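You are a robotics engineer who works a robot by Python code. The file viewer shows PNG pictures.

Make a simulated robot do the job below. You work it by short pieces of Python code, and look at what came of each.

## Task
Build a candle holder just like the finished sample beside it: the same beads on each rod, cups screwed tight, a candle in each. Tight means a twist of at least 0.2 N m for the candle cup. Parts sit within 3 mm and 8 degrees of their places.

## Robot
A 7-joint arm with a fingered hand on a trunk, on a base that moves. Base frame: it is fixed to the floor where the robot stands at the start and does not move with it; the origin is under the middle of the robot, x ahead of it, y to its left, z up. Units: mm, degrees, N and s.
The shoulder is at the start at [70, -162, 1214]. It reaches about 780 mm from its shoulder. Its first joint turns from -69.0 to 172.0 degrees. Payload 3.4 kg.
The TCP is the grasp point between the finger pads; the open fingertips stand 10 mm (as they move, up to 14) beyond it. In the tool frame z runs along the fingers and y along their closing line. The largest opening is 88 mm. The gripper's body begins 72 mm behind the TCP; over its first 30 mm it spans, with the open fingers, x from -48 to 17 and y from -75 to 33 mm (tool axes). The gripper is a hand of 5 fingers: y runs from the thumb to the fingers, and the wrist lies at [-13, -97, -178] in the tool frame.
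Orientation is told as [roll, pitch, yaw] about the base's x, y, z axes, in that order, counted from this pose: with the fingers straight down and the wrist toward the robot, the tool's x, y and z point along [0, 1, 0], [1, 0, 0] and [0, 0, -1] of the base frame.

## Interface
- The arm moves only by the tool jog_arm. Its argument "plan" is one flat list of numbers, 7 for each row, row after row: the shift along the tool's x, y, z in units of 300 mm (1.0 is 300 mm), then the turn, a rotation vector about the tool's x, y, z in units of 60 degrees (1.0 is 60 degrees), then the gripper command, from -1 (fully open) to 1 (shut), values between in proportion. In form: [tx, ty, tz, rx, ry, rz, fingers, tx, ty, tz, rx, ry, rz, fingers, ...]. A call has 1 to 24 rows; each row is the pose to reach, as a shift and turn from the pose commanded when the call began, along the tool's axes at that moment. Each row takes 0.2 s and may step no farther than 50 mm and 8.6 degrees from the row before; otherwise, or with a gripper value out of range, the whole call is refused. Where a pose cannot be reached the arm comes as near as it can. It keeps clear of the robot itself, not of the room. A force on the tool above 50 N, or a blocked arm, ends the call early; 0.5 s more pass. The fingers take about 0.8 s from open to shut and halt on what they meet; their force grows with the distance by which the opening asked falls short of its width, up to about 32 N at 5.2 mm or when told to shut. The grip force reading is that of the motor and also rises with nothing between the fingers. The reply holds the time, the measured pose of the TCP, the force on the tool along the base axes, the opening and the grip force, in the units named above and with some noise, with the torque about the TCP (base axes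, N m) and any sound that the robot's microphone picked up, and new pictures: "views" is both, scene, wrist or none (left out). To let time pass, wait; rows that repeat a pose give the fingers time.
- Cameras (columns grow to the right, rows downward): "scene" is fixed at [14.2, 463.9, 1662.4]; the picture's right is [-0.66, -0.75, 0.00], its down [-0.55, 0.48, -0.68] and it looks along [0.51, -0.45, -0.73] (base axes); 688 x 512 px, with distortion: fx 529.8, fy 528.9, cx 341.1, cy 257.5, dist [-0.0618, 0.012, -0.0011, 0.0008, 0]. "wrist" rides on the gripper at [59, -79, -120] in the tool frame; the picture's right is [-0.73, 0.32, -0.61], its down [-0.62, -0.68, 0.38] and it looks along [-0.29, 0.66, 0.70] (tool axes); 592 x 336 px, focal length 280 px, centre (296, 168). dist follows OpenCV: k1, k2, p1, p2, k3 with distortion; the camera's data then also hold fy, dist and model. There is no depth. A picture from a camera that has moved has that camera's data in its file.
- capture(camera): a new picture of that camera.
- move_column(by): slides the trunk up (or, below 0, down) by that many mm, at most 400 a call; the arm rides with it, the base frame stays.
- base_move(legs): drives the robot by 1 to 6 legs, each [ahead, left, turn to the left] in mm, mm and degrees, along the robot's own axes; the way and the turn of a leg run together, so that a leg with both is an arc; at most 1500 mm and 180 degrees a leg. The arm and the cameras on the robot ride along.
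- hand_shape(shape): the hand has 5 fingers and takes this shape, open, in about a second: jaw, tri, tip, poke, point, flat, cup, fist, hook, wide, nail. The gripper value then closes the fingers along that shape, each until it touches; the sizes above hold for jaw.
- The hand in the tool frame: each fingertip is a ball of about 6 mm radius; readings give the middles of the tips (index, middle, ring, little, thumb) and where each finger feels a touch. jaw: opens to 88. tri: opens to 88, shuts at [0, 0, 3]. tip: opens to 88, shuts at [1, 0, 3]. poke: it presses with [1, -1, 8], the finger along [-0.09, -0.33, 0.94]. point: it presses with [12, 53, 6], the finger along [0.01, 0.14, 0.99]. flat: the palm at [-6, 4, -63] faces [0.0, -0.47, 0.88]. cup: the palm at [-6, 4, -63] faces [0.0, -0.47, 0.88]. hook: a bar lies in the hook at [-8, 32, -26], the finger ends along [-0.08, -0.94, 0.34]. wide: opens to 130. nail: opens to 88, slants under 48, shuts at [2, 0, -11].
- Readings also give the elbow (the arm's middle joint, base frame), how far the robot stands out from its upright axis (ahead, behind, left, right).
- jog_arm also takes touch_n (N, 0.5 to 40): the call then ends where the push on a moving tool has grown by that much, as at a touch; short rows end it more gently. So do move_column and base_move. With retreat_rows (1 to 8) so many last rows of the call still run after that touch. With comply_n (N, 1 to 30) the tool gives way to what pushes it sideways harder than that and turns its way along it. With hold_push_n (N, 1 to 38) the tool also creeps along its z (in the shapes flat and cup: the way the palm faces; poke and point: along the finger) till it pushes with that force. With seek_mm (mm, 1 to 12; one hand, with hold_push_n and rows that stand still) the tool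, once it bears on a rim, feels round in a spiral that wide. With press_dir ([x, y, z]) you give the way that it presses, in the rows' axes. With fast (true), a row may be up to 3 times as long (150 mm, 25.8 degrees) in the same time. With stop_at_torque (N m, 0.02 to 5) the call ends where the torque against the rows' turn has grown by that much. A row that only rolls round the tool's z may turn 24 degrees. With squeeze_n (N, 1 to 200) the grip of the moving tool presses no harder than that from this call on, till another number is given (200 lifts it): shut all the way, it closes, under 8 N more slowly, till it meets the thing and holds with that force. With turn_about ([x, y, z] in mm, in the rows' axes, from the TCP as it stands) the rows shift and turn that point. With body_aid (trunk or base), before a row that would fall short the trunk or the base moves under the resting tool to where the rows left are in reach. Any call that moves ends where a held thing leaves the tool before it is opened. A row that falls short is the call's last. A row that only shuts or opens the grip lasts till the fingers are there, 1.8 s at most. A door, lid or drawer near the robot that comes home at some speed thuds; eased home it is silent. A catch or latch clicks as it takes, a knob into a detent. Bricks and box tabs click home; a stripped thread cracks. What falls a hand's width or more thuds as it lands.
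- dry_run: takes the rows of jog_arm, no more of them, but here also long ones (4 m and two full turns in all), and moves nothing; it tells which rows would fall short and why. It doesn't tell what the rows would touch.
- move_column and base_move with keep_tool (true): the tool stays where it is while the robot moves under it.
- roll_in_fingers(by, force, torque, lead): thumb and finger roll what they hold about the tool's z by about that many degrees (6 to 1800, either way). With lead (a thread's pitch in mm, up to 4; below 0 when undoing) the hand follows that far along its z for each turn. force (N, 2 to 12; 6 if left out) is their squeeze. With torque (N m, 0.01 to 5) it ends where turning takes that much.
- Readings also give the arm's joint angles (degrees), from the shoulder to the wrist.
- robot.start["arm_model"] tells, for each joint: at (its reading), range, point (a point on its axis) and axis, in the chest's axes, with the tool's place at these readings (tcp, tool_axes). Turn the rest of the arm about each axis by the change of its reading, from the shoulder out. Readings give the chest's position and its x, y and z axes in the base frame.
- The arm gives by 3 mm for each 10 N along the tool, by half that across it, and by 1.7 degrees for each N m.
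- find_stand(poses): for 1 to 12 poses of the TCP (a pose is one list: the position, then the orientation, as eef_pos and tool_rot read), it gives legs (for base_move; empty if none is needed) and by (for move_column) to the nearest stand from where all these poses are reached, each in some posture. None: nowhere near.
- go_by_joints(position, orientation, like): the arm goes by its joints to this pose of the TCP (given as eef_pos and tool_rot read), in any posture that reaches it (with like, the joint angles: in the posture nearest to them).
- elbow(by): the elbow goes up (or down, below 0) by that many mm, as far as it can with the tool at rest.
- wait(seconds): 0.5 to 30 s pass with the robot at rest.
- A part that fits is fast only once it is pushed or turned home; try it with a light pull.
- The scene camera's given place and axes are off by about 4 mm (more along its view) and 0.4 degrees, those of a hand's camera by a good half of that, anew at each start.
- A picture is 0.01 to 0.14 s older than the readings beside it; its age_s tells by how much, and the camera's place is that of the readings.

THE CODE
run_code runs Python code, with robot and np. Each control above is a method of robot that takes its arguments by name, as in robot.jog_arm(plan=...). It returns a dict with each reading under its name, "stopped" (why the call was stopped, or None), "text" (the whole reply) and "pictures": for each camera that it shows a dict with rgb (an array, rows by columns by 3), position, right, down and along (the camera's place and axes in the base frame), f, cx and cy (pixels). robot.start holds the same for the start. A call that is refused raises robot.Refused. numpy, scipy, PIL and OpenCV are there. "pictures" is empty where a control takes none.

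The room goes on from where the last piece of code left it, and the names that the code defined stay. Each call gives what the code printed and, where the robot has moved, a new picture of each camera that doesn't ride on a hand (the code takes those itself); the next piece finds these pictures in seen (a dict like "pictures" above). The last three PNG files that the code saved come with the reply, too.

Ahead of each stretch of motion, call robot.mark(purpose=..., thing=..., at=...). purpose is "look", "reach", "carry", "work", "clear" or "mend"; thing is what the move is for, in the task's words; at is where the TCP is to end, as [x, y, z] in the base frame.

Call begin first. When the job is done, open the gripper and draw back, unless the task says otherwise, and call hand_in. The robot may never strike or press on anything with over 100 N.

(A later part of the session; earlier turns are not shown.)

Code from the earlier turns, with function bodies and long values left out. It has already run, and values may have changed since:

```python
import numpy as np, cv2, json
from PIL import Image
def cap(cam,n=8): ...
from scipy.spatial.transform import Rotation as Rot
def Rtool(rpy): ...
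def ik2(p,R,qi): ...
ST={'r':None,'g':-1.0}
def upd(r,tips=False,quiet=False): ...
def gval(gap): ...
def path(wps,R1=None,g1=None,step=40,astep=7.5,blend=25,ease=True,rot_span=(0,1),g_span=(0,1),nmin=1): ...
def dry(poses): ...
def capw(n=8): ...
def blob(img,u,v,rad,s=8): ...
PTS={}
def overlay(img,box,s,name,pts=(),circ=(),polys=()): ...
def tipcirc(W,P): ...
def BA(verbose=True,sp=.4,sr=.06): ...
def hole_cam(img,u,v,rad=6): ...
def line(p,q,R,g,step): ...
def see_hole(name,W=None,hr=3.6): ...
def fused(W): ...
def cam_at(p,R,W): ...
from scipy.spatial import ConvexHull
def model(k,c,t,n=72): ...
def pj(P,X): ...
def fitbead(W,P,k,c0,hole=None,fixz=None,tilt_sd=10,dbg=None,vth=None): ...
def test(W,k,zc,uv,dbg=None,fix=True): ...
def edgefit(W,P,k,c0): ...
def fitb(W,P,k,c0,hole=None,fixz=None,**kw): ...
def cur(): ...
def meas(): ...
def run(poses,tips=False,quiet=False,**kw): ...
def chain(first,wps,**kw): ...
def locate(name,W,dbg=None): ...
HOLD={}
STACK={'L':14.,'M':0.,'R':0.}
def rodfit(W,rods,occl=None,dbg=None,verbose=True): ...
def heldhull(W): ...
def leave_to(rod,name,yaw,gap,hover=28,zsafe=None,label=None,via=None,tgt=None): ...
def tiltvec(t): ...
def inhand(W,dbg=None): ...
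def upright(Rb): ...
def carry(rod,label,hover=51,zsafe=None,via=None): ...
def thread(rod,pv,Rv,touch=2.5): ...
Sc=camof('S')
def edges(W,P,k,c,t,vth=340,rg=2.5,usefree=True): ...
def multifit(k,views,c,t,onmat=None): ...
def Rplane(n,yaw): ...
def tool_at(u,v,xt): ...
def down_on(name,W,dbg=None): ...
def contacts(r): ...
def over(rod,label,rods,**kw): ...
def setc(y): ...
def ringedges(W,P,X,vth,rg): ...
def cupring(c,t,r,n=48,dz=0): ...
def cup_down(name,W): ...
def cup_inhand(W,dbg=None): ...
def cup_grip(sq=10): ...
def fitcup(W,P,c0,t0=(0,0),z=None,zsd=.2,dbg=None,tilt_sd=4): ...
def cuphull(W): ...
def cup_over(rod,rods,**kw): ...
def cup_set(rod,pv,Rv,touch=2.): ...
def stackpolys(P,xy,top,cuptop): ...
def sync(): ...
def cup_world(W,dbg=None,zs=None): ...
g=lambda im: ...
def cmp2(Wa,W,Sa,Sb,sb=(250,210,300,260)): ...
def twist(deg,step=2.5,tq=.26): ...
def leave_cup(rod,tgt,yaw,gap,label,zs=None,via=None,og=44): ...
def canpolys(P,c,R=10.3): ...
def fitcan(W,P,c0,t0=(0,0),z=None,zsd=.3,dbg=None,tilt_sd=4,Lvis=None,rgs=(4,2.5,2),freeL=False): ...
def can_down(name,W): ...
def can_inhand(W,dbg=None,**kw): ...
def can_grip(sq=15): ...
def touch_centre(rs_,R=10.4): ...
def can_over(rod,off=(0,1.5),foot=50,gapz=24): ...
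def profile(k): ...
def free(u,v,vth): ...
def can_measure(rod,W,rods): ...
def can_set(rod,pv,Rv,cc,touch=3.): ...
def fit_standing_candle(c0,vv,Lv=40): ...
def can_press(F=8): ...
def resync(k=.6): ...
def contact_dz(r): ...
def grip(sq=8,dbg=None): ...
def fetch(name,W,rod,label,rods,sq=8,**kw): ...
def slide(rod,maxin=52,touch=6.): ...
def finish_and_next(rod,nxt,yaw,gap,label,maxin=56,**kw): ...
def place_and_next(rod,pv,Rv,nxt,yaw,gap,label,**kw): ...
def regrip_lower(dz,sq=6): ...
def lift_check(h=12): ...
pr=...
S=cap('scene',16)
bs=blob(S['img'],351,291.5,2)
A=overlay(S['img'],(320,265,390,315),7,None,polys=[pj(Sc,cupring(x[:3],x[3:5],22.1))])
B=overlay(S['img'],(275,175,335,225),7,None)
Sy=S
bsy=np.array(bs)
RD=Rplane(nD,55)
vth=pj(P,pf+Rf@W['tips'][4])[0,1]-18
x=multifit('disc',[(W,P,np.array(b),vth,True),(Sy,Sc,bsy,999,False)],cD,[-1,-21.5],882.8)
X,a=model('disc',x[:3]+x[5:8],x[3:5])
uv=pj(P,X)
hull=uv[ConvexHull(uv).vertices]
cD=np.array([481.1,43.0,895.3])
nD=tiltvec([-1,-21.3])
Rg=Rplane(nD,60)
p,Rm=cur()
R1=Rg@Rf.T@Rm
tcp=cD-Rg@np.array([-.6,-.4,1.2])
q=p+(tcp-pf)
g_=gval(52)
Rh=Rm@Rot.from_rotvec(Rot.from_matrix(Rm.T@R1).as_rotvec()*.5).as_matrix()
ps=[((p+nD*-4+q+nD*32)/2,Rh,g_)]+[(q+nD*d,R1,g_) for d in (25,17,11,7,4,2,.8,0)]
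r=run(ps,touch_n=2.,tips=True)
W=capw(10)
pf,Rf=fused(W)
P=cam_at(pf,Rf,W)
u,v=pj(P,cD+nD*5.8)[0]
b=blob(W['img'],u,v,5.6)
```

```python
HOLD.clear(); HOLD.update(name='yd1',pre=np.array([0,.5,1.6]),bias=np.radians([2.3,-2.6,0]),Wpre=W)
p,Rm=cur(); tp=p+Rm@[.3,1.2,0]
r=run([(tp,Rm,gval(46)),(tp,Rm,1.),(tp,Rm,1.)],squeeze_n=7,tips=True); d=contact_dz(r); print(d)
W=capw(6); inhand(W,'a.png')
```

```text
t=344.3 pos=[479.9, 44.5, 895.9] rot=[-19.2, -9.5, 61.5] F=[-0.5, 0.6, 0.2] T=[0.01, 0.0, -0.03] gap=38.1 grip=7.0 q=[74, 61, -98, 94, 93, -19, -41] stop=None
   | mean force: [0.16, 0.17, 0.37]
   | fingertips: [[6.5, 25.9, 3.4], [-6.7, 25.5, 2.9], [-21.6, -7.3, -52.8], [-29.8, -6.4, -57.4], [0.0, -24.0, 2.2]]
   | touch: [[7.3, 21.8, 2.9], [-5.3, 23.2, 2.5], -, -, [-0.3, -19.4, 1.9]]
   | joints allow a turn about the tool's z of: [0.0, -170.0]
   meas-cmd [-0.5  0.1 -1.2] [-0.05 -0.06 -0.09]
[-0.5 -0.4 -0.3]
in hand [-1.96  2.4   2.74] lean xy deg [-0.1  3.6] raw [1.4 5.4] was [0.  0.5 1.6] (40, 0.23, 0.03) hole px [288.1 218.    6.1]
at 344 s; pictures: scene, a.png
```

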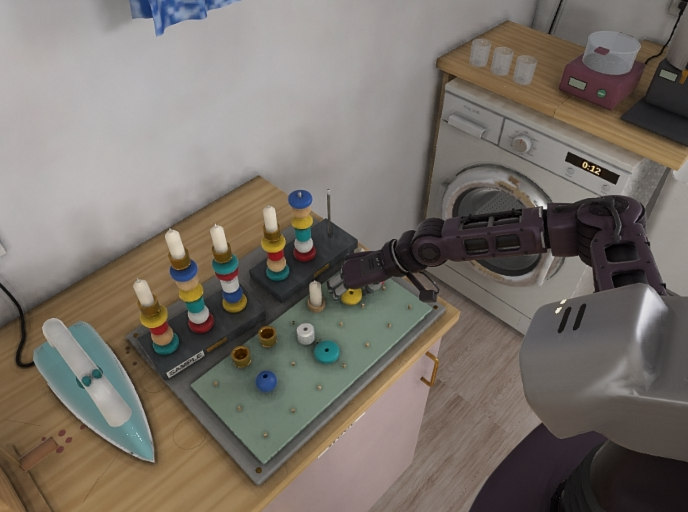

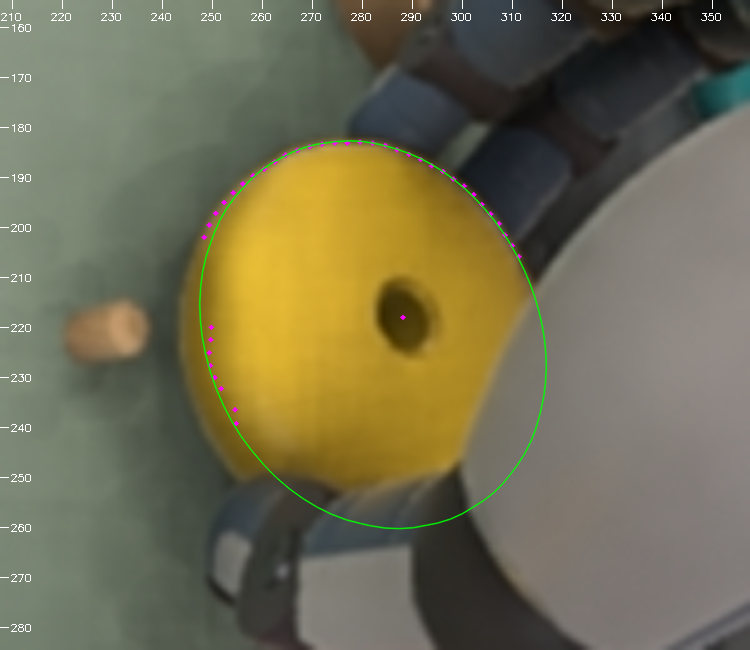

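```python
HOLD.update(pre=np.array([-.2,.4,1.5]),ct=np.array([-.2,.4,1.5]),ax=np.array([0,0,-1.]),axraw=np.array([.04,-.045,-1.]))
pr=over('R','yellow disc bead','RM',zsafe=1020,hover=55); resync(); print(contact_dz(ST['r']))
```

```text
t=347.7 pos=[620.6, -23.2, 1075.9] rot=[0.2, 0.1, 15.1] F=[1.0, -0.4, 0.2] T=[0.0, -0.03, -0.03] gap=37.3 grip=6.9 q=[96, 36, -91, 42, 97, -59, -10] stop=None
   | touch: [[7.0, 21.2, 3.2], [-6.2, 22.4, 3.1], -, -, [0.6, -20.3, 2.4]]
   | joints allow a turn about the tool's z of: [80.0, -10.0]
   meas-cmd [ 1.  -1.  -1.2] [0.17 0.15 0.1 ]
in hand [-0.28 -0.44  1.37] lean xy deg [1.2 0.1] raw [ 4.  -1.7] was [-0.2  0.4  1.5] (45, 0.22, 0.01) hole px [287.3 218.5   5.6]
rodfit shift [ 0.41  0.31 -0.08  0.   -0.01  0.01] sd [0.45 0.29 0.62] {'Mt': (1, -0.15, 0.0), 'R': (15, -0.15, 5.7), 'Rt': (1, 0.16, 0.0)}
[-0.2  0.3  0.2]
at 348 s; pictures: scene, a.png
```

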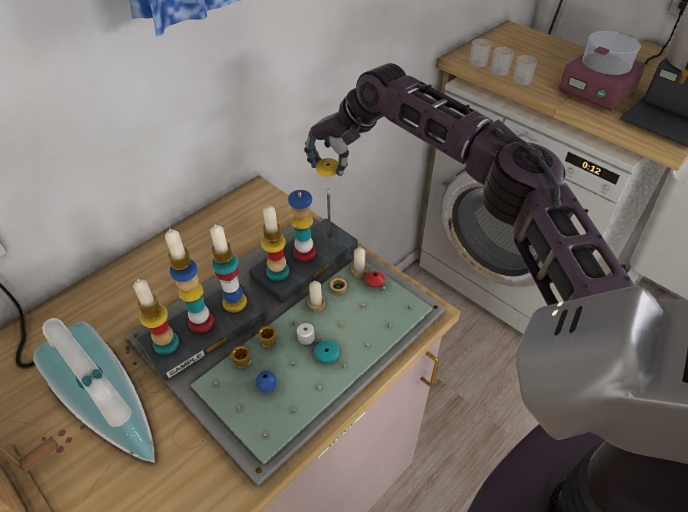

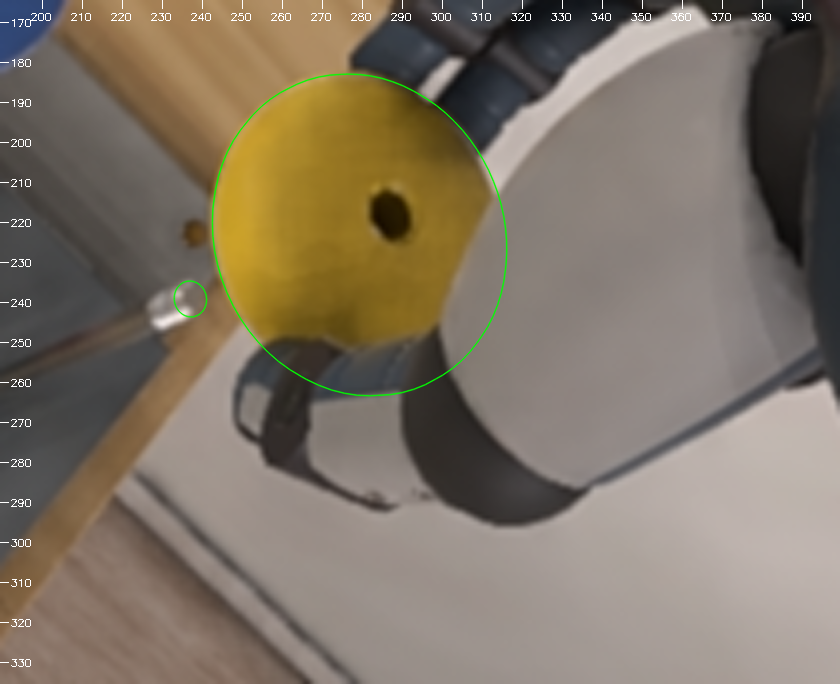

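```python
W=place_and_next('R',*pr,'blueball',25,48,'blue ball bead',maxin=52,via=[[530,-10,1070]])
pr=None
if W is not None: pr=fetch('blueball',W,'R','blue ball bead','RM',sq=10,zsafe=1010,via=[[480,70,1075],[545,-18,1095]])
```

```text
mouth to tip [ -0.37   1.15 -44.31] turn [0. 0. 0.]
t=351.1 pos=[619.3, -21.5, 1027.8] rot=[0.1, 0.1, 15.0] F=[0.9, -0.8, -0.8] T=[-0.01, 0.02, 0.02] gap=37.9 grip=7.5 q=[91, 37, -90, 45, 95, -54, -9] stop=stopped in row 11: the force on the tool changed by as much as was asked; the commanded pose now lies on the row's line, as far along as the tool got
   | touch: [[6.5, 22.0, 3.0], [-4.2, 22.7, 2.8], -, -, [0.4, -20.1, 1.9]]
   | joints allow a turn about the tool's z of: [80.0, -10.0]
   | stopped in row 11: the force on the tool changed by as much as was asked; the commanded pose now lies on the row's line, as far along as the tool got
   meas-cmd [-0.5  0.2  0. ] [-0.03  0.03 -0.06]
depth 4.3
at 351 s; pictures: scene
```

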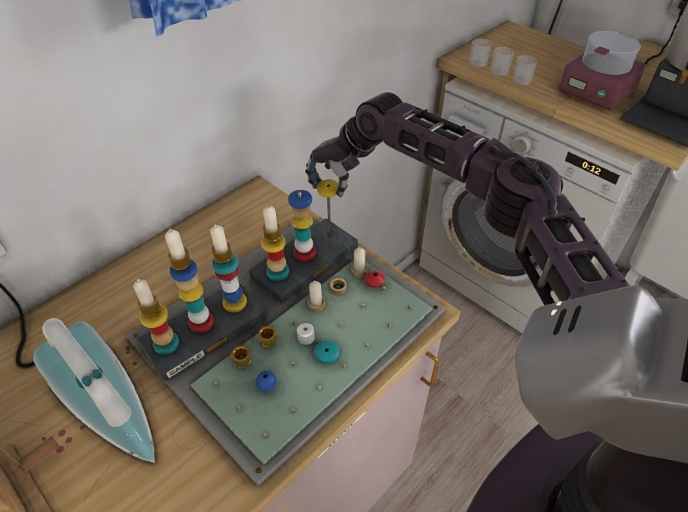

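```python
def nudge_on():
    p,Rm=cur(); F=np.array(ST['r']['wrist_force'])[:2]; q=p+np.r_[np.clip(F*.5,-1,1),0]; d0=HOLD['contact'][2]-p[2]
    r=run([(q+[0,0,-z],Rm,1.) for z in (.5,1.5,3,5,8,11) if z+d0<13],touch_n=3.); print('depth',round(HOLD['contact'][2]-r['eef_pos'][2],1)); return r
def place_and_next(rod,pv,Rv,nxt,yaw,gap,label,**kw):
    r=thread(rod,pv,Rv); dep=lambda r:HOLD['contact'][2]-r['eef_pos'][2]
    if r['stopped'] is not None and 2.5<dep(r)<6.5 and r['wrist_force'][2]<1.5: r=nudge_on()
    if r['stopped'] is not None and (dep(r)<6.5 or r['wrist_force'][2]>1.5): return None
    return finish_and_next(rod,nxt,yaw,gap,label,**kw)
r=nudge_on(); W=None; pr=None
if r['stopped'] is None: W=finish_and_next('R','blueball',25,48,'blue ball bead',maxin=52,via=[[530,-10,1070]])
if W is not None: pr=fetch('blueball',W,'R','blue ball bead','RM',sq=10,zsafe=1010,via=[[480,70,1075],[545,-18,1095]])
```

```text
t=352.5 pos=[620.1, -22.7, 1021.4] rot=[0.1, 0.1, 15.0] F=[-0.3, 0.4, -0.3] T=[0.0, -0.02, -0.01] gap=37.9 grip=7.3 q=[90, 37, -90, 45, 95, -54, -9] stop=None
   | touch: [[6.5, 21.1, 2.2], [-5.1, 21.7, 2.7], -, -, [1.1, -19.9, 1.6]]
   | joints allow a turn about the tool's z of: [80.0, -10.0]
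   meas-cmd [-0.2 -0.6  1.6] [-0.03  0.03 -0.06]
depth 10.7
slide to 971.7 left to fall 64.6 ease [0. 0.]
t=354.9 pos=[620.0, -22.4, 973.0] rot=[0.1, 0.1, 15.1] F=[0.7, -1.0, 0.2] T=[-0.02, 0.03, 0.01] gap=37.9 grip=6.7 q=[84, 36, -88, 43, 95, -49, -11] stop=None
   | touch: [[6.3, 20.8, 3.2], [-4.7, 22.9, 3.6], -, -, [1.1, -19.8, 2.1]]
   | joints allow a turn about the tool's z of: [80.0, -10.0]
   meas-cmd [-0.3 -0.3  1.3] [-0.03  0.03  0.04]
released: gap 54.9 [] None
t=359.9 pos=[430.1, 272.2, 945.4] rot=[0.1, 0.3, 24.9] F=[0.2, -0.2, -0.4] T=[-0.02, -0.02, 0.0] gap=48.5 grip=0.0 q=[85, 29, -100, 110, 47, -63, 69] stop=None
   | joints allow a turn about the tool's z of: [110.0, -110.0]
   meas-cmd [-0.2  0.1  1.6] [-0.04  0.31 -0.1 ]
blueball centre [431.8 271.1 896.8] map [430.3 272.1 915.8] tilt [0.  0.2] (72, 0.38, 0.26) tcp [430.3 272.5 945.3]
delta [  1.6  -0.7 -46.3]
t=362.1 pos=[432.3, 270.4, 898.1] rot=[0.0, 0.4, 25.0] F=[-0.5, 0.3, 0.6] T=[0.01, 0.02, 0.01] gap=48.5 grip=0.0 q=[80, 28, -103, 107, 41, -59, 70] stop=None
   | joints allow a turn about the tool's z of: [110.0, -30.0]
   meas-cmd [ 0.6 -1.1 -0.7] [-0.14  0.1   0.08]
blueball centre [431.6 271.7 898.1] map [430.3 272.1 915.8] tilt [ 1.9 -1.9] (66, 0.44, 0.21) tcp [431.5 270.9 898.7]
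in tool [0.66 0.46 0.57]
t=365.0 pos=[432.7, 271.7, 900.7] rot=[0.0, 0.4, 25.0] F=[-0.1, -0.2, -0.6] T=[-0.03, 0.02, -0.01] gap=28.6 grip=10.3 q=[80, 28, -102, 107, 41, -59, 70] stop=None
   | mean force: [-0.27, -0.28, 0.17]
   | fingertips: [[7.8, 21.1, 4.2], [-7.4, 20.2, 2.6], [-21.2, -4.9, -54.9], [-30.0, -5.0, -58.6], [0.0, -20.5, 1.6]]
   | touch: [[6.8, 16.6, 3.1], [-5.9, 16.1, 1.8], -, -, [1.1, -16.3, 2.8]]
   | joints allow a turn about the tool's z of: [110.0, -30.0]
   meas-cmd [ 0.8 -0.7  0.3] [-0.14  0.1   0.08]
in hand [1.65 0.79 2.47] lean xy deg [3.4 1.1] raw [ 2.7 -0.6] was [0.66 0.46 2.56] (48, 0.38, -0.01) hole px [294.8 209.5   5.9]
contact dz [-1.1 -0.8  1.2]
t=369.1 pos=[618.6, -24.4, 1073.3] rot=[3.3, -1.2, 15.1] F=[-0.3, 0.7, -0.3] T=[0.04, -0.01, -0.01] gap=28.3 grip=10.3 q=[93, 37, -84, 42, 96, -60, -11] stop=None
   | touch: [[6.7, 18.1, 2.5], [-5.7, 15.5, 1.9], -, -, [0.9, -16.0, 2.5]]
   | joints allow a turn about the tool's z of: [80.0, -10.0]
   meas-cmd [-1.1 -0.1 -0.7] [-0.05 -0.08  0.13]
in hand [1.8  1.01 2.3 ] lean xy deg [ 4.3 -1. ] raw [ 3.7 -2.7] was [0.66 0.46 2.56] (47, 0.4, -0.14) hole px [294.2 209.5   5.8]
rodfit shift [ 0.37  0.25  0.12 -0.    0.   -0.  ] sd [0.61 0.29 0.62] {'Mt': (1, 0.04, 0.0), 'R': (12, -0.06, 5.9)}
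at 369 s; pictures: scene, a.png
```

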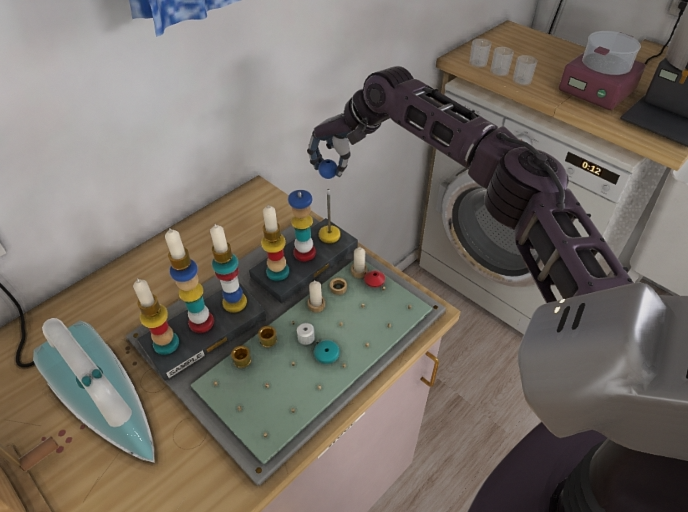

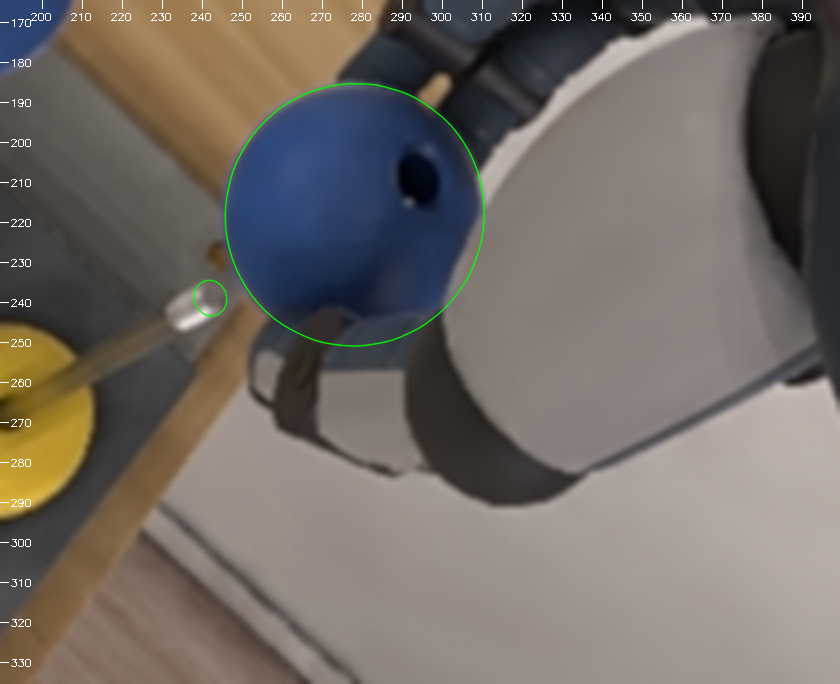

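```python
HOLD['ct']=np.array([2.4,.2,1.2]); HOLD['ax']=np.array([np.radians(3.8),np.radians(-.7),-1.]); HOLD['ax']/=np.linalg.norm(HOLD['ax'])
W=place_and_next('R',*pr,'whitecyl',60,41,'white cylinder bead',maxin=50,via=[[530,-10,1070]])
pr=None
if W is not None: pr=fetch('whitecyl',W,'R','white cylinder bead','RM',sq=10,zsafe=1020,via=[[495,50,1080],[545,-18,1095]])
```

```text
mouth to tip [  1.61  -0.71 -31.8 ] turn [-0.  2. -0.]
t=372.1 pos=[620.9, -24.1, 1032.0] rot=[3.8, 0.5, 14.9] F=[-0.5, 0.4, -0.2] T=[-0.02, 0.0, 0.0] gap=28.4 grip=10.1 q=[88, 34, -82, 37, 96, -58, -14] stop=None
   | touch: [[7.1, 17.8, 3.1], [-5.8, 16.5, 1.5], -, -, [1.6, -16.2, 1.9]]
   | joints allow a turn about the tool's z of: [80.0, -10.0]
   meas-cmd [0.2 1.  1.2] [ 0.06 -0.25 -0.14]
depth 9.8
slide to 973.6 left to fall 42.7 ease [0. 0.]
t=375.5 pos=[622.0, -25.3, 975.2] rot=[3.7, 0.4, 14.9] F=[-0.3, -0.3, -0.2] T=[0.01, -0.01, -0.02] gap=28.3 grip=10.3 q=[83, 34, -84, 36, 99, -52, -17] stop=None
   | touch: [[7.1, 18.0, 3.0], [-5.1, 15.6, 2.7], -, -, [0.4, -15.6, 2.2]]
   | joints allow a turn about the tool's z of: [70.0, 0.0]
   meas-cmd [ 1.3 -0.2  1.6] [-0.02 -0.38 -0.14]
released: gap 45.1 [] None
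t=380.3 pos=[462.8, 165.9, 941.8] rot=[0.0, 0.0, 59.7] F=[0.3, 0.1, -0.5] T=[-0.03, 0.0, 0.0] gap=41.2 grip=0.1 q=[78, 45, -90, 94, 89, -46, -14] stop=None
   | joints allow a turn about the tool's z of: [160.0, -60.0]
   meas-cmd [0.1 1.4 1.9] [ 0.   0.  -0.3]
whitecyl centre [464.4 164.8 897.9] map [462.7 164.5 911.9] tilt [-1.3 -0.1] (68, 0.25, -0.29) tcp [462.8 165.6 942.3]
delta [  1.2  -0.2 -38.9]
t=382.3 pos=[464.1, 164.2, 901.9] rot=[0.0, 0.0, 59.7] F=[-0.1, 0.4, 0.0] T=[0.01, -0.02, 0.03] gap=41.2 grip=0.0 q=[74, 44, -91, 91, 88, -42, -17] stop=None
   | joints allow a turn about the tool's z of: [160.0, -60.0]
   meas-cmd [ 0.1 -1.3 -0.7] [ 0.    0.   -0.05]
whitecyl centre [462.7 163.8 897.6] map [462.7 164.5 911.9] tilt [-0.1 -1.1] (54, 0.08, -0.11) tcp [464.6 164.5 901.5]
in tool [ 1.31 -1.54  3.92]
t=384.4 pos=[463.2, 164.5, 903.0] rot=[0.0, 0.0, 59.7] F=[0.9, -0.3, 0.0] T=[-0.03, 0.01, -0.01] gap=23.4 grip=7.8 q=[74, 44, -91, 91, 88, -42, -16] stop=None
   | mean force: [-0.07, 0.22, 0.39]
   | fingertips: [[8.0, 15.8, 2.9], [-6.8, 17.6, 4.0], [-20.6, -6.6, -51.0], [-29.7, -6.5, -55.8], [0.0, -17.9, 2.8]]
   | touch: [[5.4, 12.6, 3.4], [-7.2, 14.6, 3.3], -, -, [-0.7, -14.3, 1.8]]
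   | joints allow a turn about the tool's z of: [160.0, -60.0]
   meas-cmd [ 0.5 -1.  -1.2] [ 0.    0.   -0.05]
in hand [-0.64 -1.21  5.69] lean xy deg [-0.3 -1.3] raw [ 0.4 -1.6] was [ 1.31 -1.54  5.71] (41, 0.12, 0.06) hole px [291.8 218.8   6. ]
contact dz [ 0.5 -0.7 -1. ]
t=388.0 pos=[622.7, -22.8, 1077.7] rot=[-0.2, 1.1, 15.3] F=[0.2, -0.3, -1.1] T=[0.02, 0.0, -0.02] gap=23.7 grip=10.2 q=[93, 34, -82, 39, 91, -63, -12] stop=None
   | touch: [[5.7, 12.8, 3.0], [-7.0, 13.5, 3.2], -, -, [0.7, -12.7, 1.8]]
   | joints allow a turn about the tool's z of: [80.0, -10.0]
   meas-cmd [ 1.5 -1.5  0.4] [ 0.15 -0.16  0.3 ]
in hand [-1.08 -0.48  5.62] lean xy deg [-2.1 -1.9] raw [-1.4 -2.2] was [ 1.31 -1.54  5.71] (40, 0.23, -0.09) hole px [293.5 218.9   5.6]
rodfit shift [ 0.11  0.11 -0.25  0.   -0.01  0.02] sd [0.46 0.3  0.66] {'Mt': (1, -0.29, 0.0), 'R': (9, -0.63, 5.6), 'Rt': (1, 0.24, 0.0)}
at 388 s; pictures: scene, a.png
```

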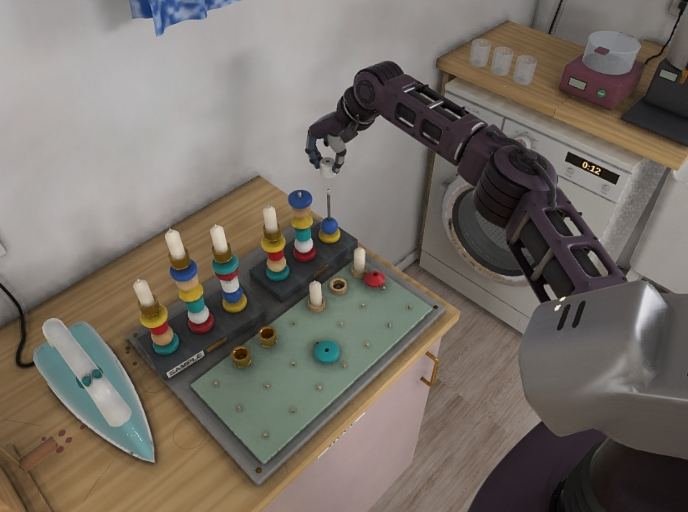

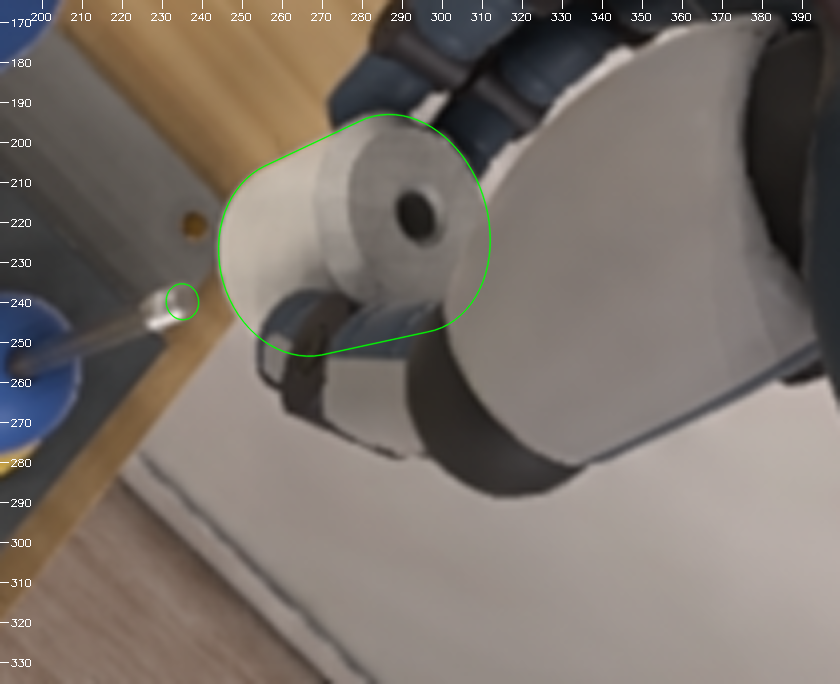

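```python
r=thread('R',*pr); dep=lambda r:HOLD['contact'][2]-r['eef_pos'][2]
if r['stopped'] is not None and 2.5<dep(r)<6.5 and r['wrist_force'][2]<1.5: r=nudge_on()
if r['stopped'] is None or (dep(r)>6.5 and r['wrist_force'][2]<1.5): r=slide('R',50,5.)
b=PTS['redbic']; p,Rm=cur()
for yaw in (-40,-50):
    Rr=Rtool([0,0,yaw]); print(yaw,'candle in tool',(Rr.T@(PTS['can3']-b)).round(0))
    dry(path([[p[0],p[1],1068],[540,-20,1068],[b[0],b[1],b[2]+90],[b[0],b[1],897]],Rr,gval(52),blend=22,step=42,rot_span=(.2,.7)))
    print(ik2(np.array([b[0],b[1],897])-ST['r']['chest position'],Rr,np.array(ST['r']['joint angles'])))
```

```text
mouth to tip [ -1.96   1.82 -33.48] turn [-2.1  0.2  0. ]
t=391.2 pos=[621.4, -19.8, 1034.7] rot=[-2.3, 2.0, 15.2] F=[-0.6, 0.5, -0.5] T=[0.03, 0.01, 0.02] gap=22.9 grip=10.2 q=[90, 35, -86, 43, 90, -57, -8] stop=None
   | touch: [[5.1, 12.4, 2.6], [-5.7, 15.1, 2.9], -, -, [0.1, -14.6, 1.8]]
   | joints allow a turn about the tool's z of: [80.0, -10.0]
   meas-cmd [1.3 0.6 1.6] [-0.15  0.02  0.08]
depth 9.4
slide to 973.4 left to fall 6.3 ease [0. 0.]
t=394.1 pos=[620.7, -20.4, 973.2] rot=[-2.3, 2.0, 15.2] F=[1.1, -0.3, 0.9] T=[0.02, 0.0, 0.0] gap=23.4 grip=9.6 q=[83, 34, -85, 42, 88, -51, -10] stop=None
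   | touch: [[5.1, 13.1, 3.2], [-7.4, 14.3, 2.5], -, -, [0.3, -13.6, 1.9]]
   | joints allow a turn about the tool's z of: [80.0, -10.0]
   meas-cmd [ 0.6 -0.  -0.2] [-0.15  0.02  0.08]
-40 candle in tool [ 28.  29. -40.]
every row is in reach
fingertips at the last pose, as now bent (base frame): [[496.0, -21.0, 893.0], [488.0, -32.0, 893.0], [462.0, -28.0, 951.0], [456.0, -36.0, 955.0], [465.0, -3.0, 894.0]]
(array([  91.10208992,   49.20935805, -118.6038647 ,   97.90129674,
         46.22902895,  -67.81523322,  106.99143484]), np.float64(0.01439593678431643))
-50 candle in tool [ 33.  24. -40.]
every row is in reach
fingertips at the last pose, as now bent (base frame): [[494.0, -24.0, 893.0], [485.0, -33.0, 893.0], [460.0, -25.0, 951.0], [452.0, -32.0, 955.0], [468.0, 0.0, 894.0]]
(array([  95.33545649,   44.2099403 , -125.41574136,   95.50294827,
         52.14210977,  -70.33292133,  117.37045274]), np.float64(0.018878579839293322))
at 394 s; pictures: scene
```

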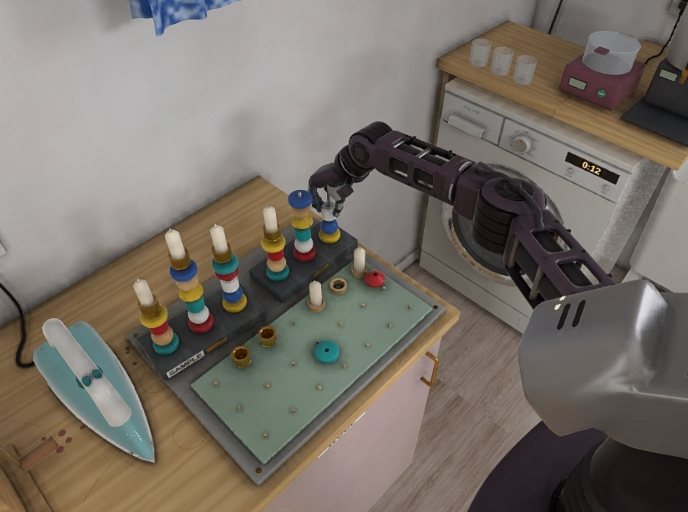

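```python
r=leave_to('R','redbic',-52,51,label='red double-cone bead',hover=30,via=[[520,-20,1068]]); resync()
W=capw(8); P=cam_at(*fused(W),W); locate('redbic',W,'b.png'); overlay(W['img'],(170,110,400,320),3,'a.png',circ=tipcirc(W,P));
```

```text
released: gap 38.7 [] None
t=400.2 pos=[477.9, -15.5, 936.9] rot=[-0.1, -0.1, -52.1] F=[0.0, 0.7, 0.3] T=[0.03, 0.0, -0.01] gap=49.1 grip=0.0 q=[104, 44, -128, 99, 58, -74, 117] stop=None
   | joints allow a turn about the tool's z of: [50.0, -70.0]
   meas-cmd [ 0.3 -0.6 -1. ] [-0.14  0.02 -0.1 ]
redbic centre [478.3 -13.5 896.4] map [477.6 -14.9 907.9] tilt [ 2.2 -0.7] (72, 0.3, 0.13) tcp [477.9 -14.9 936.7]
at 400 s; pictures: scene, b.png, a.png
```

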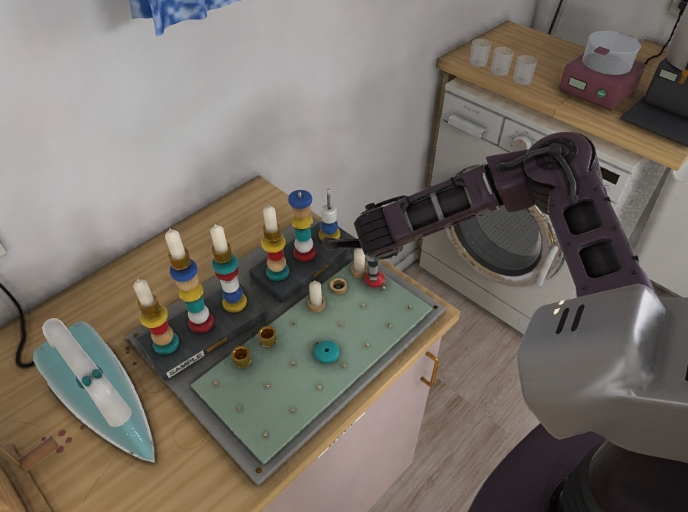

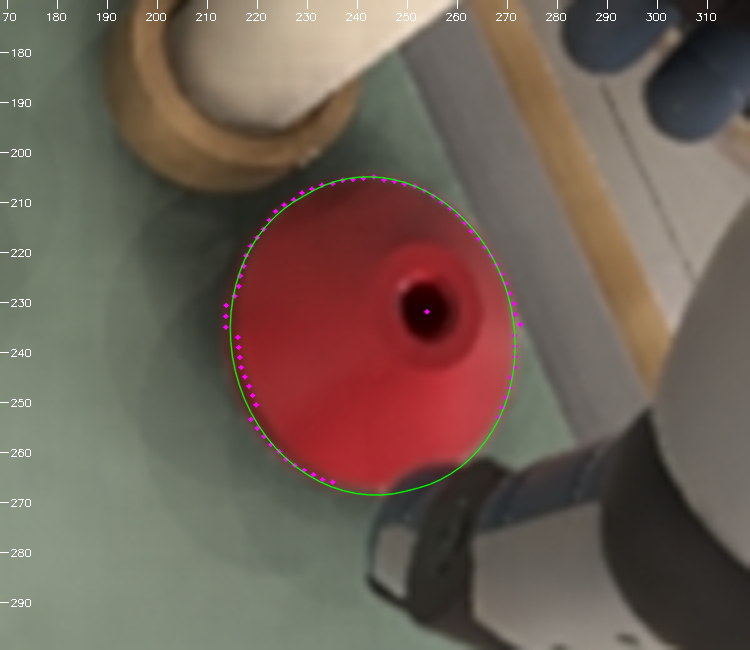

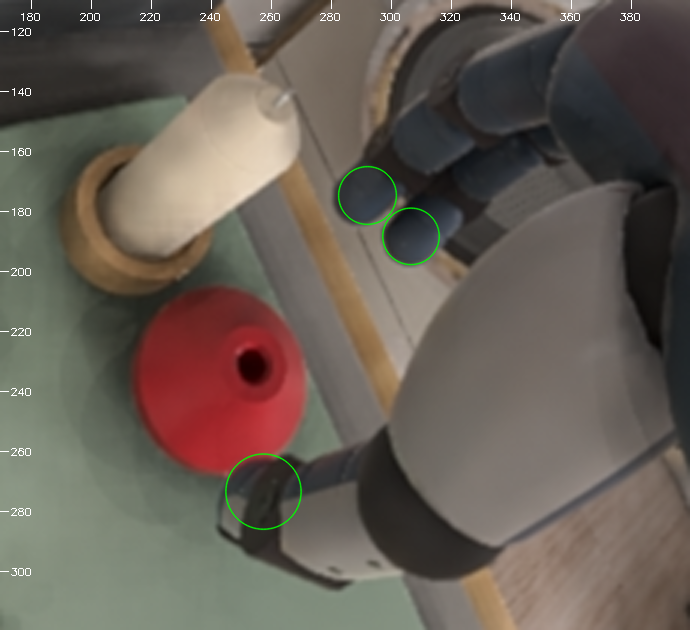

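```python
pr=fetch('redbic',W,'R','red double-cone bead','RM',sq=6,zsafe=1050)
```

```text
redbic centre [478.3 -13.5 896.4] map [477.6 -14.9 907.9] tilt [ 2.2 -0.7] (72, 0.3, 0.13) tcp [477.9 -14.9 936.7]
delta [  1.1   1.5 -40.1]
t=402.2 pos=[479.0, -14.8, 897.8] rot=[-0.1, -0.1, -52.1] F=[0.2, -0.1, -0.5] T=[-0.02, -0.01, 0.01] gap=49.1 grip=0.0 q=[98, 42, -129, 95, 54, -70, 120] stop=None
   | joints allow a turn about the tool's z of: [60.0, -60.0]
   meas-cmd [ 0.  -0.8  0.8] [-0.02  0.   -0.02]
redbic centre [478.1 -12.7 896.5] map [477.6 -14.9 907.9] tilt [ 2.1 -0.7] (56, 0.29, 0.03) tcp [479.2 -14.4 897.3]
in tool [ 0.2  -2.02  0.75]
t=403.6 pos=[480.2, -12.5, 897.1] rot=[-0.1, -0.1, -52.1] F=[0.4, -0.3, 0.5] T=[-0.01, -0.01, -0.05] gap=34.6 grip=5.9 q=[98, 42, -129, 95, 55, -70, 121] stop=None
   | mean force: [0.09, -0.45, 0.47]
   | fingertips: [[7.5, 22.9, 3.0], [-6.8, 24.5, 2.6], [-20.6, -6.2, -49.1], [-29.8, -7.3, -53.6], [0.6, -22.0, 2.2]]
   | touch: [[5.9, 18.8, 2.9], [-6.0, 19.8, 2.8], -, -, [-1.3, -18.5, 2.5]]
   | joints allow a turn about the tool's z of: [60.0, -60.0]
   meas-cmd [1.5 0.4 0.1] [-0.02  0.   -0.02]
in hand [-1.3  -0.8   0.67] lean xy deg [-2.9  0.4] raw [-4.2  1.3] was [ 0.2  -2.02  0.75] (43, 0.61, 0.12) hole px [297.4 217.8   6.2]
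contact dz [-0.1  0.2  0.3]
t=408.0 pos=[619.5, -20.2, 1073.7] rot=[-2.8, -0.5, 14.8] F=[-0.6, -0.1, 0.2] T=[0.01, 0.0, -0.02] gap=33.5 grip=5.8 q=[102, 36, -108, 48, 106, -51, -6] stop=None
   | touch: [[5.3, 18.2, 4.3], [-5.3, 19.1, 2.7], -, -, [-1.4, -18.7, 1.3]]
   | joints allow a turn about the tool's z of: [80.0, -20.0]
   meas-cmd [-1.   0.6  1.5] [ 0.17 -0.07 -0.21]
in hand [-1.88 -1.36  0.81] lean xy deg [2.9 1.5] raw [1.6 2.4] was [ 0.2  -2.02  0.75] (45, 0.17, 0.07) hole px [295.8 217.8   5.6]
rodfit shift [-0.   -0.43 -0.12 -0.01 -0.01  0.01] sd [0.46 0.32 0.62] {'Mt': (1, -0.19, 0.0), 'R': (4, -0.08, 5.8), 'Rt': (1, 0.2, 0.0)}
at 408 s; pictures: scene, a.png
```

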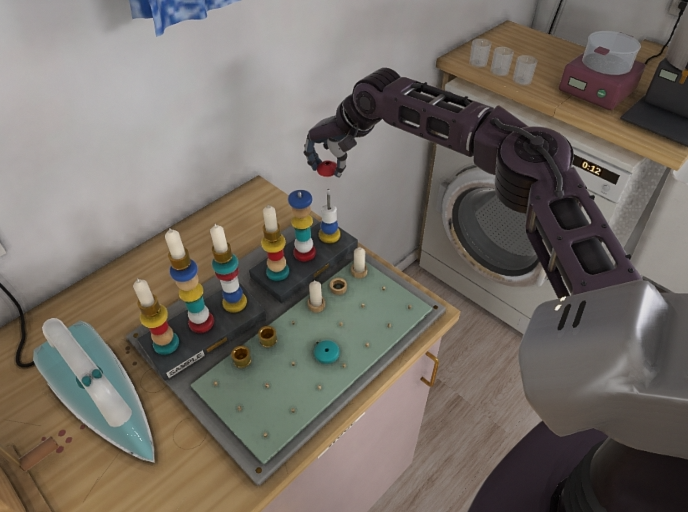

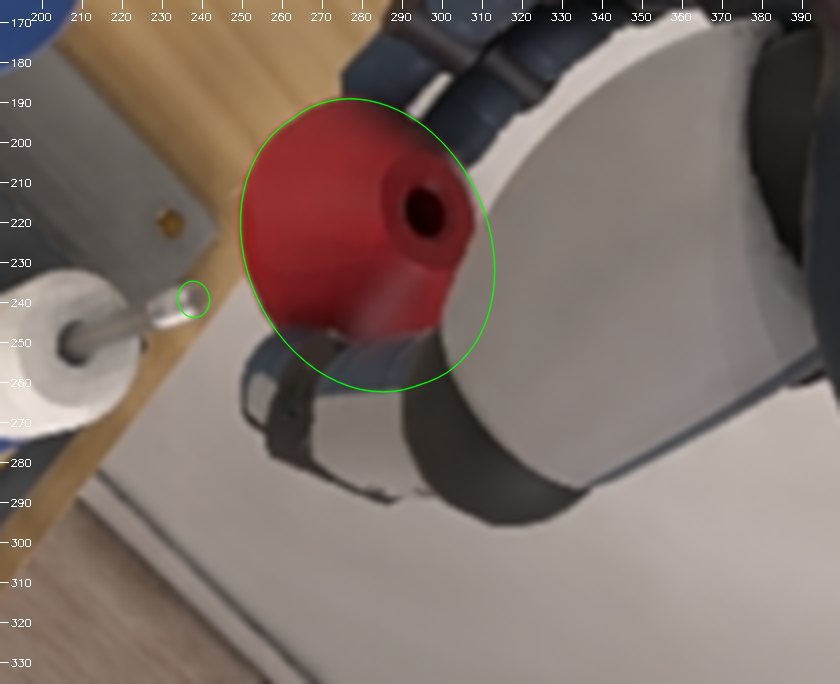

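```python
HOLD['ax']=np.array([np.radians(.6),np.radians(2.),-1.]); HOLD['ax']/=np.linalg.norm(HOLD['ax'])
W=place_and_next('R',*pr,'teald2',45,56,'teal disc bead',maxin=48,hover=32,via=[[530,-10,1070]])
pr=None
if W is not None: pr=fetch('teald2',W,'R','teal disc bead','RM',sq=8,zsafe=1020,via=[[480,40,1080],[545,-18,1097]],hover=55)
```

```text
mouth to tip [  0.68   0.27 -36.78] turn [ 3.7 -0.6 -0. ]
t=411.2 pos=[622.3, -21.0, 1025.7] rot=[0.4, -1.9, 15.0] F=[-0.8, 0.7, 0.8] T=[0.0, 0.03, 0.0] gap=33.1 grip=6.0 q=[95, 38, -105, 48, 107, -45, -9] stop=None
   | touch: [[4.7, 17.9, 4.0], [-6.3, 19.5, 2.7], -, -, [-0.7, -19.2, 2.5]]
   | joints allow a turn about the tool's z of: [80.0, -20.0]
   meas-cmd [ 1.7 -0.8  0.4] [-0.17  0.02  0.18]
depth 10.6
slide to 991.4 left to fall 2 ease [0. 0.]
t=413.1 pos=[622.0, -20.5, 991.1] rot=[0.4, -2.0, 15.1] F=[-1.5, -0.5, 0.6] T=[-0.02, 0.02, 0.0] gap=32.7 grip=6.9 q=[91, 38, -104, 47, 106, -42, -10] stop=None
   | touch: [[5.2, 17.4, 4.1], [-6.0, 18.8, 3.8], -, -, [-0.3, -19.4, 1.7]]
   | joints allow a turn about the tool's z of: [80.0, -10.0]
   meas-cmd [ 1.4 -0.3 -0.3] [-0.15 -0.07  0.28]
released: gap 50.1 [] None
t=417.6 pos=[413.9, 157.2, 928.3] rot=[-0.1, 0.1, 45.3] F=[0.2, -0.4, -1.1] T=[0.0, -0.03, 0.0] gap=55.4 grip=0.1 q=[95, 49, -118, 112, 63, -33, 33] stop=None
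   | joints allow a turn about the tool's z of: [160.0, 0.0]
   meas-cmd [-0.2 -0.3  0.6] [-0.14 -0.    0.3 ]
teald2 centre [414.1 156.5 889.9] map [414.1 157.5 895.7] tilt [-0.8 -1.3] (73, 0.28, 0.02) tcp [413.6 157.2 928.4]
delta [  0.4   0.  -36.1]
t=420.6 pos=[415.2, 158.0, 891.9] rot=[-0.2, -0.2, 45.4] F=[-0.5, 0.5, 1.7] T=[0.03, -0.01, -0.01] gap=56.2 grip=0.1 q=[88, 48, -117, 109, 56, -30, 35] stop=stopped in row 10: the force on the tool changed by as much as was asked; the commanded pose now lies on the row's line, as far along as the tool got
   | touch: [[10.8, 35.5, 9.8], [-10.9, 34.3, 10.2], -, -, -]
   | joints allow a turn about the tool's z of: [160.0, -10.0]
   | stopped in row 10: the force on the tool changed by as much as was asked; the commanded pose now lies on the row's line, as far along as the tool got
   meas-cmd [0.9 0.7 0. ] [ 0.12 -0.28  0.15]
teald2 centre [415.6 157.2 889.9] map [414.1 157.5 895.7] tilt [ 0.8 -3.7] (58, 0.23, 0.02) tcp [414.8 157.6 891.3]
in tool [-0.8   0.25  1.44]
t=422.8 pos=[415.5, 157.9, 891.1] rot=[-0.2, -0.2, 45.4] F=[0.3, -1.6, 2.2] T=[0.03, 0.0, 0.0] gap=36.7 grip=8.0 q=[88, 48, -117, 109, 56, -30, 35] stop=None
   | mean force: [-0.27, 0.05, 1.14]
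   | fingertips: [[6.6, 25.8, 3.5], [-7.7, 24.9, 2.7], [-21.3, -6.3, -52.1], [-29.6, -6.9, -57.0], [-0.2, -25.4, 2.7]]
   | touch: [[8.3, 22.7, 6.1], [-5.7, 21.2, 2.3], -, -, [0.0, -21.5, 1.9]]
   | joints allow a turn about the tool's z of: [160.0, -10.0]
   meas-cmd [ 0.8  0.5 -0.8] [ 0.12 -0.28  0.15]
in hand [ 0.2  -1.03  1.49] lean xy deg [1.2 0.3] raw [ 3.7 -1.7] was [-0.8   0.25  1.44] (47, 0.18, 0.03) hole px [285.5 218.9   5.8]
contact dz [ 2.6 -0.4 -0.8]
t=426.9 pos=[620.2, -22.9, 1075.8] rot=[1.2, -0.5, 14.9] F=[-0.7, 0.1, 0.2] T=[-0.02, 0.01, 0.01] gap=36.6 grip=8.2 q=[99, 36, -102, 43, 107, -54, -11] stop=None
   | touch: [[6.8, 21.1, 4.3], [-6.4, 21.5, 2.6], -, -, [0.0, -21.2, 1.4]]
   | joints allow a turn about the tool's z of: [80.0, -10.0]
   meas-cmd [-0.9 -0.6 -1.3] [ 0.1  -0.21 -0.1 ]
in hand [ 0.15 -1.23  1.45] lean xy deg [0.8 0.7] raw [ 3.1 -0.8] was [-0.8   0.25  1.44] (47, 0.64, -0.04) hole px [285.8 219.1   5.6]
rodfit shift [-0.04  0.2  -0.04  0.   -0.    0.  ] sd [0.56 0.33 0.61] {'Mt': (1, -0.01, 0.0), 'R': (2, -0.02, 6.0)}
at 427 s; pictures: scene, a.png
```

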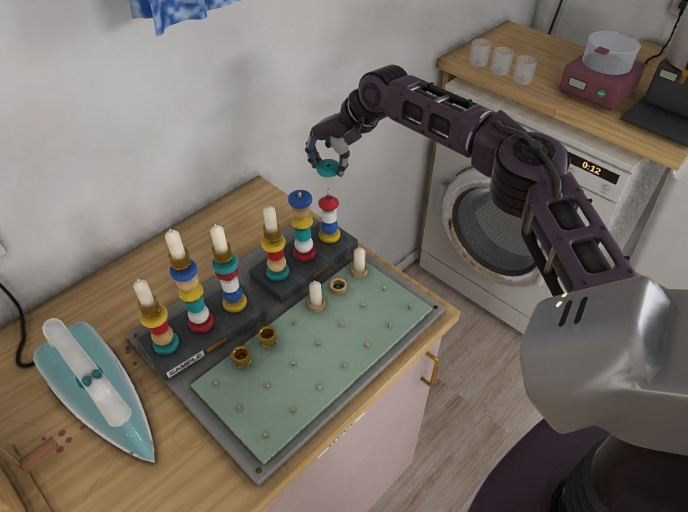

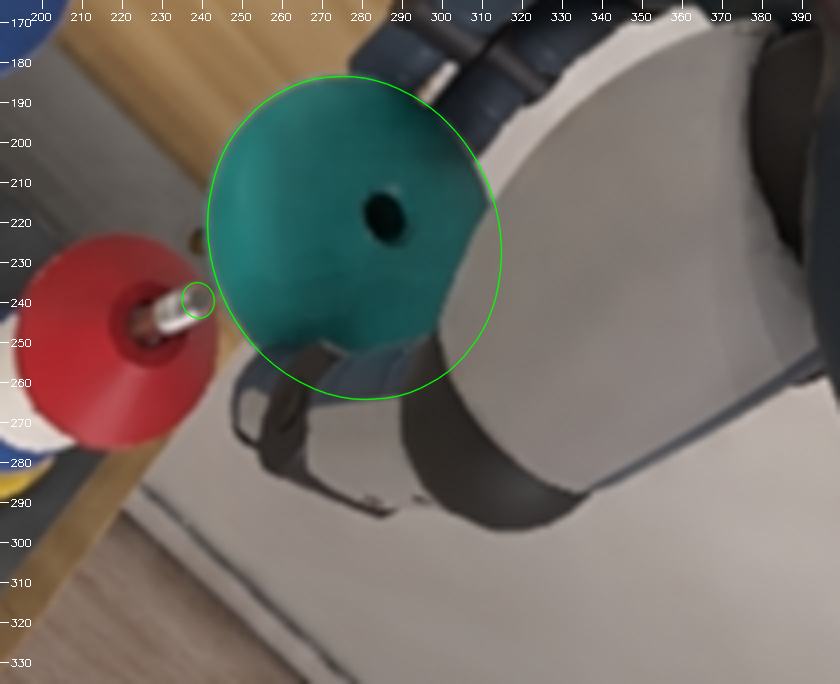

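```python
W=place_and_next('R',*pr,'cup2',25,53,'candle cup',maxin=48,hover=42,via=[[520,-10,1070],[497,130,1040]])
if W is not None:
    r=upd(robot.hand_shape(shape='tip'),tips=True); ST['g']=-1.
    W=capw(8); pf,Rf=fused(W); c,t,q=fitcup(W,cam_at(pf,Rf,W),PTS['cup2'],dbg='a.png'); print(c.round(1),t.round(1),q,pf.round(1))
```

```text
mouth to tip [  1.74   0.63 -44.12] turn [0. 0. 0.]
t=430.4 pos=[623.2, -22.4, 1028.8] rot=[1.2, -0.4, 15.0] F=[-1.3, -0.4, -1.1] T=[0.03, 0.02, 0.0] gap=36.3 grip=7.9 q=[95, 36, -105, 42, 110, -48, -12] stop=stopped in row 11: the force on the tool changed by as much as was asked; the commanded pose now lies on the row's line, as far along as the tool got
   | touch: [[7.1, 20.7, 3.7], [-6.6, 21.0, 3.5], -, -, [-0.9, -21.1, 1.9]]
   | joints allow a turn about the tool's z of: [80.0, -10.0]
   | stopped in row 11: the force on the tool changed by as much as was asked; the commanded pose now lies on the row's line, as far along as the tool got
   meas-cmd [ 0.9 -0.4  0. ] [0.02 0.01 0.06]
depth 3.4
t=431.9 pos=[622.6, -21.7, 1020.9] rot=[1.2, -0.5, 15.0] F=[-1.1, 0.2, 0.0] T=[0.02, -0.02, 0.01] gap=36.3 grip=8.5 q=[94, 36, -104, 43, 110, -48, -12] stop=None
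   | touch: [[7.7, 21.0, 3.7], [-6.2, 20.3, 2.8], -, -, [-0.2, -20.6, 1.9]]
   | joints allow a turn about the tool's z of: [80.0, -10.0]
   meas-cmd [0.9 0.5 0.1] [ 0.04 -0.08  0.06]
depth 11.3
slide to 1013.3 left to fall 2 ease [0. 0.]
t=432.8 pos=[622.6, -21.4, 1014.3] rot=[1.2, -0.5, 14.9] F=[0.7, -0.7, -0.7] T=[0.0, -0.01, 0.02] gap=36.3 grip=8.3 q=[93, 36, -104, 43, 109, -47, -12] stop=None
   | touch: [[6.9, 21.2, 3.9], [-5.4, 20.9, 2.6], -, -, [-0.3, -21.4, 1.7]]
   | joints allow a turn about the tool's z of: [80.0, -10.0]
   meas-cmd [0.9 0.8 1. ] [ 0.04 -0.08 -0.04]
released: gap 54.9 [] None
t=437.3 pos=[501.0, 220.9, 954.9] rot=[0.1, 0.2, 25.1] F=[-0.7, 0.4, -0.8] T=[0.01, 0.01, 0.01] gap=53.6 grip=0.0 q=[97, 30, -116, 95, 62, -42, 57] stop=None
   | joints allow a turn about the tool's z of: [100.0, -20.0]
   meas-cmd [1.2 1.3 0.7] [0.01 0.22 0.1 ]
t=438.2 pos=[501.1, 219.9, 955.6] rot=[0.1, 0.1, 25.1] F=[0.8, -0.3, 0.6] T=[0.0, -0.01, 0.0] gap=81.2 grip=0.0 q=[97, 30, -115, 95, 62, -42, 57] stop=None
   | fingertips: [[0.6, 48.1, 1.6], [-8.0, -3.5, -38.2], [-21.0, -6.1, -47.4], [-29.7, -7.0, -51.9], [-0.1, -48.3, 1.2]]
[498.4 219.2 912.2] [ 0.1 -4.7] (81, 47, 0.24) [501.  220.1 955.9]
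at 438 s; pictures: scene, a.png
```

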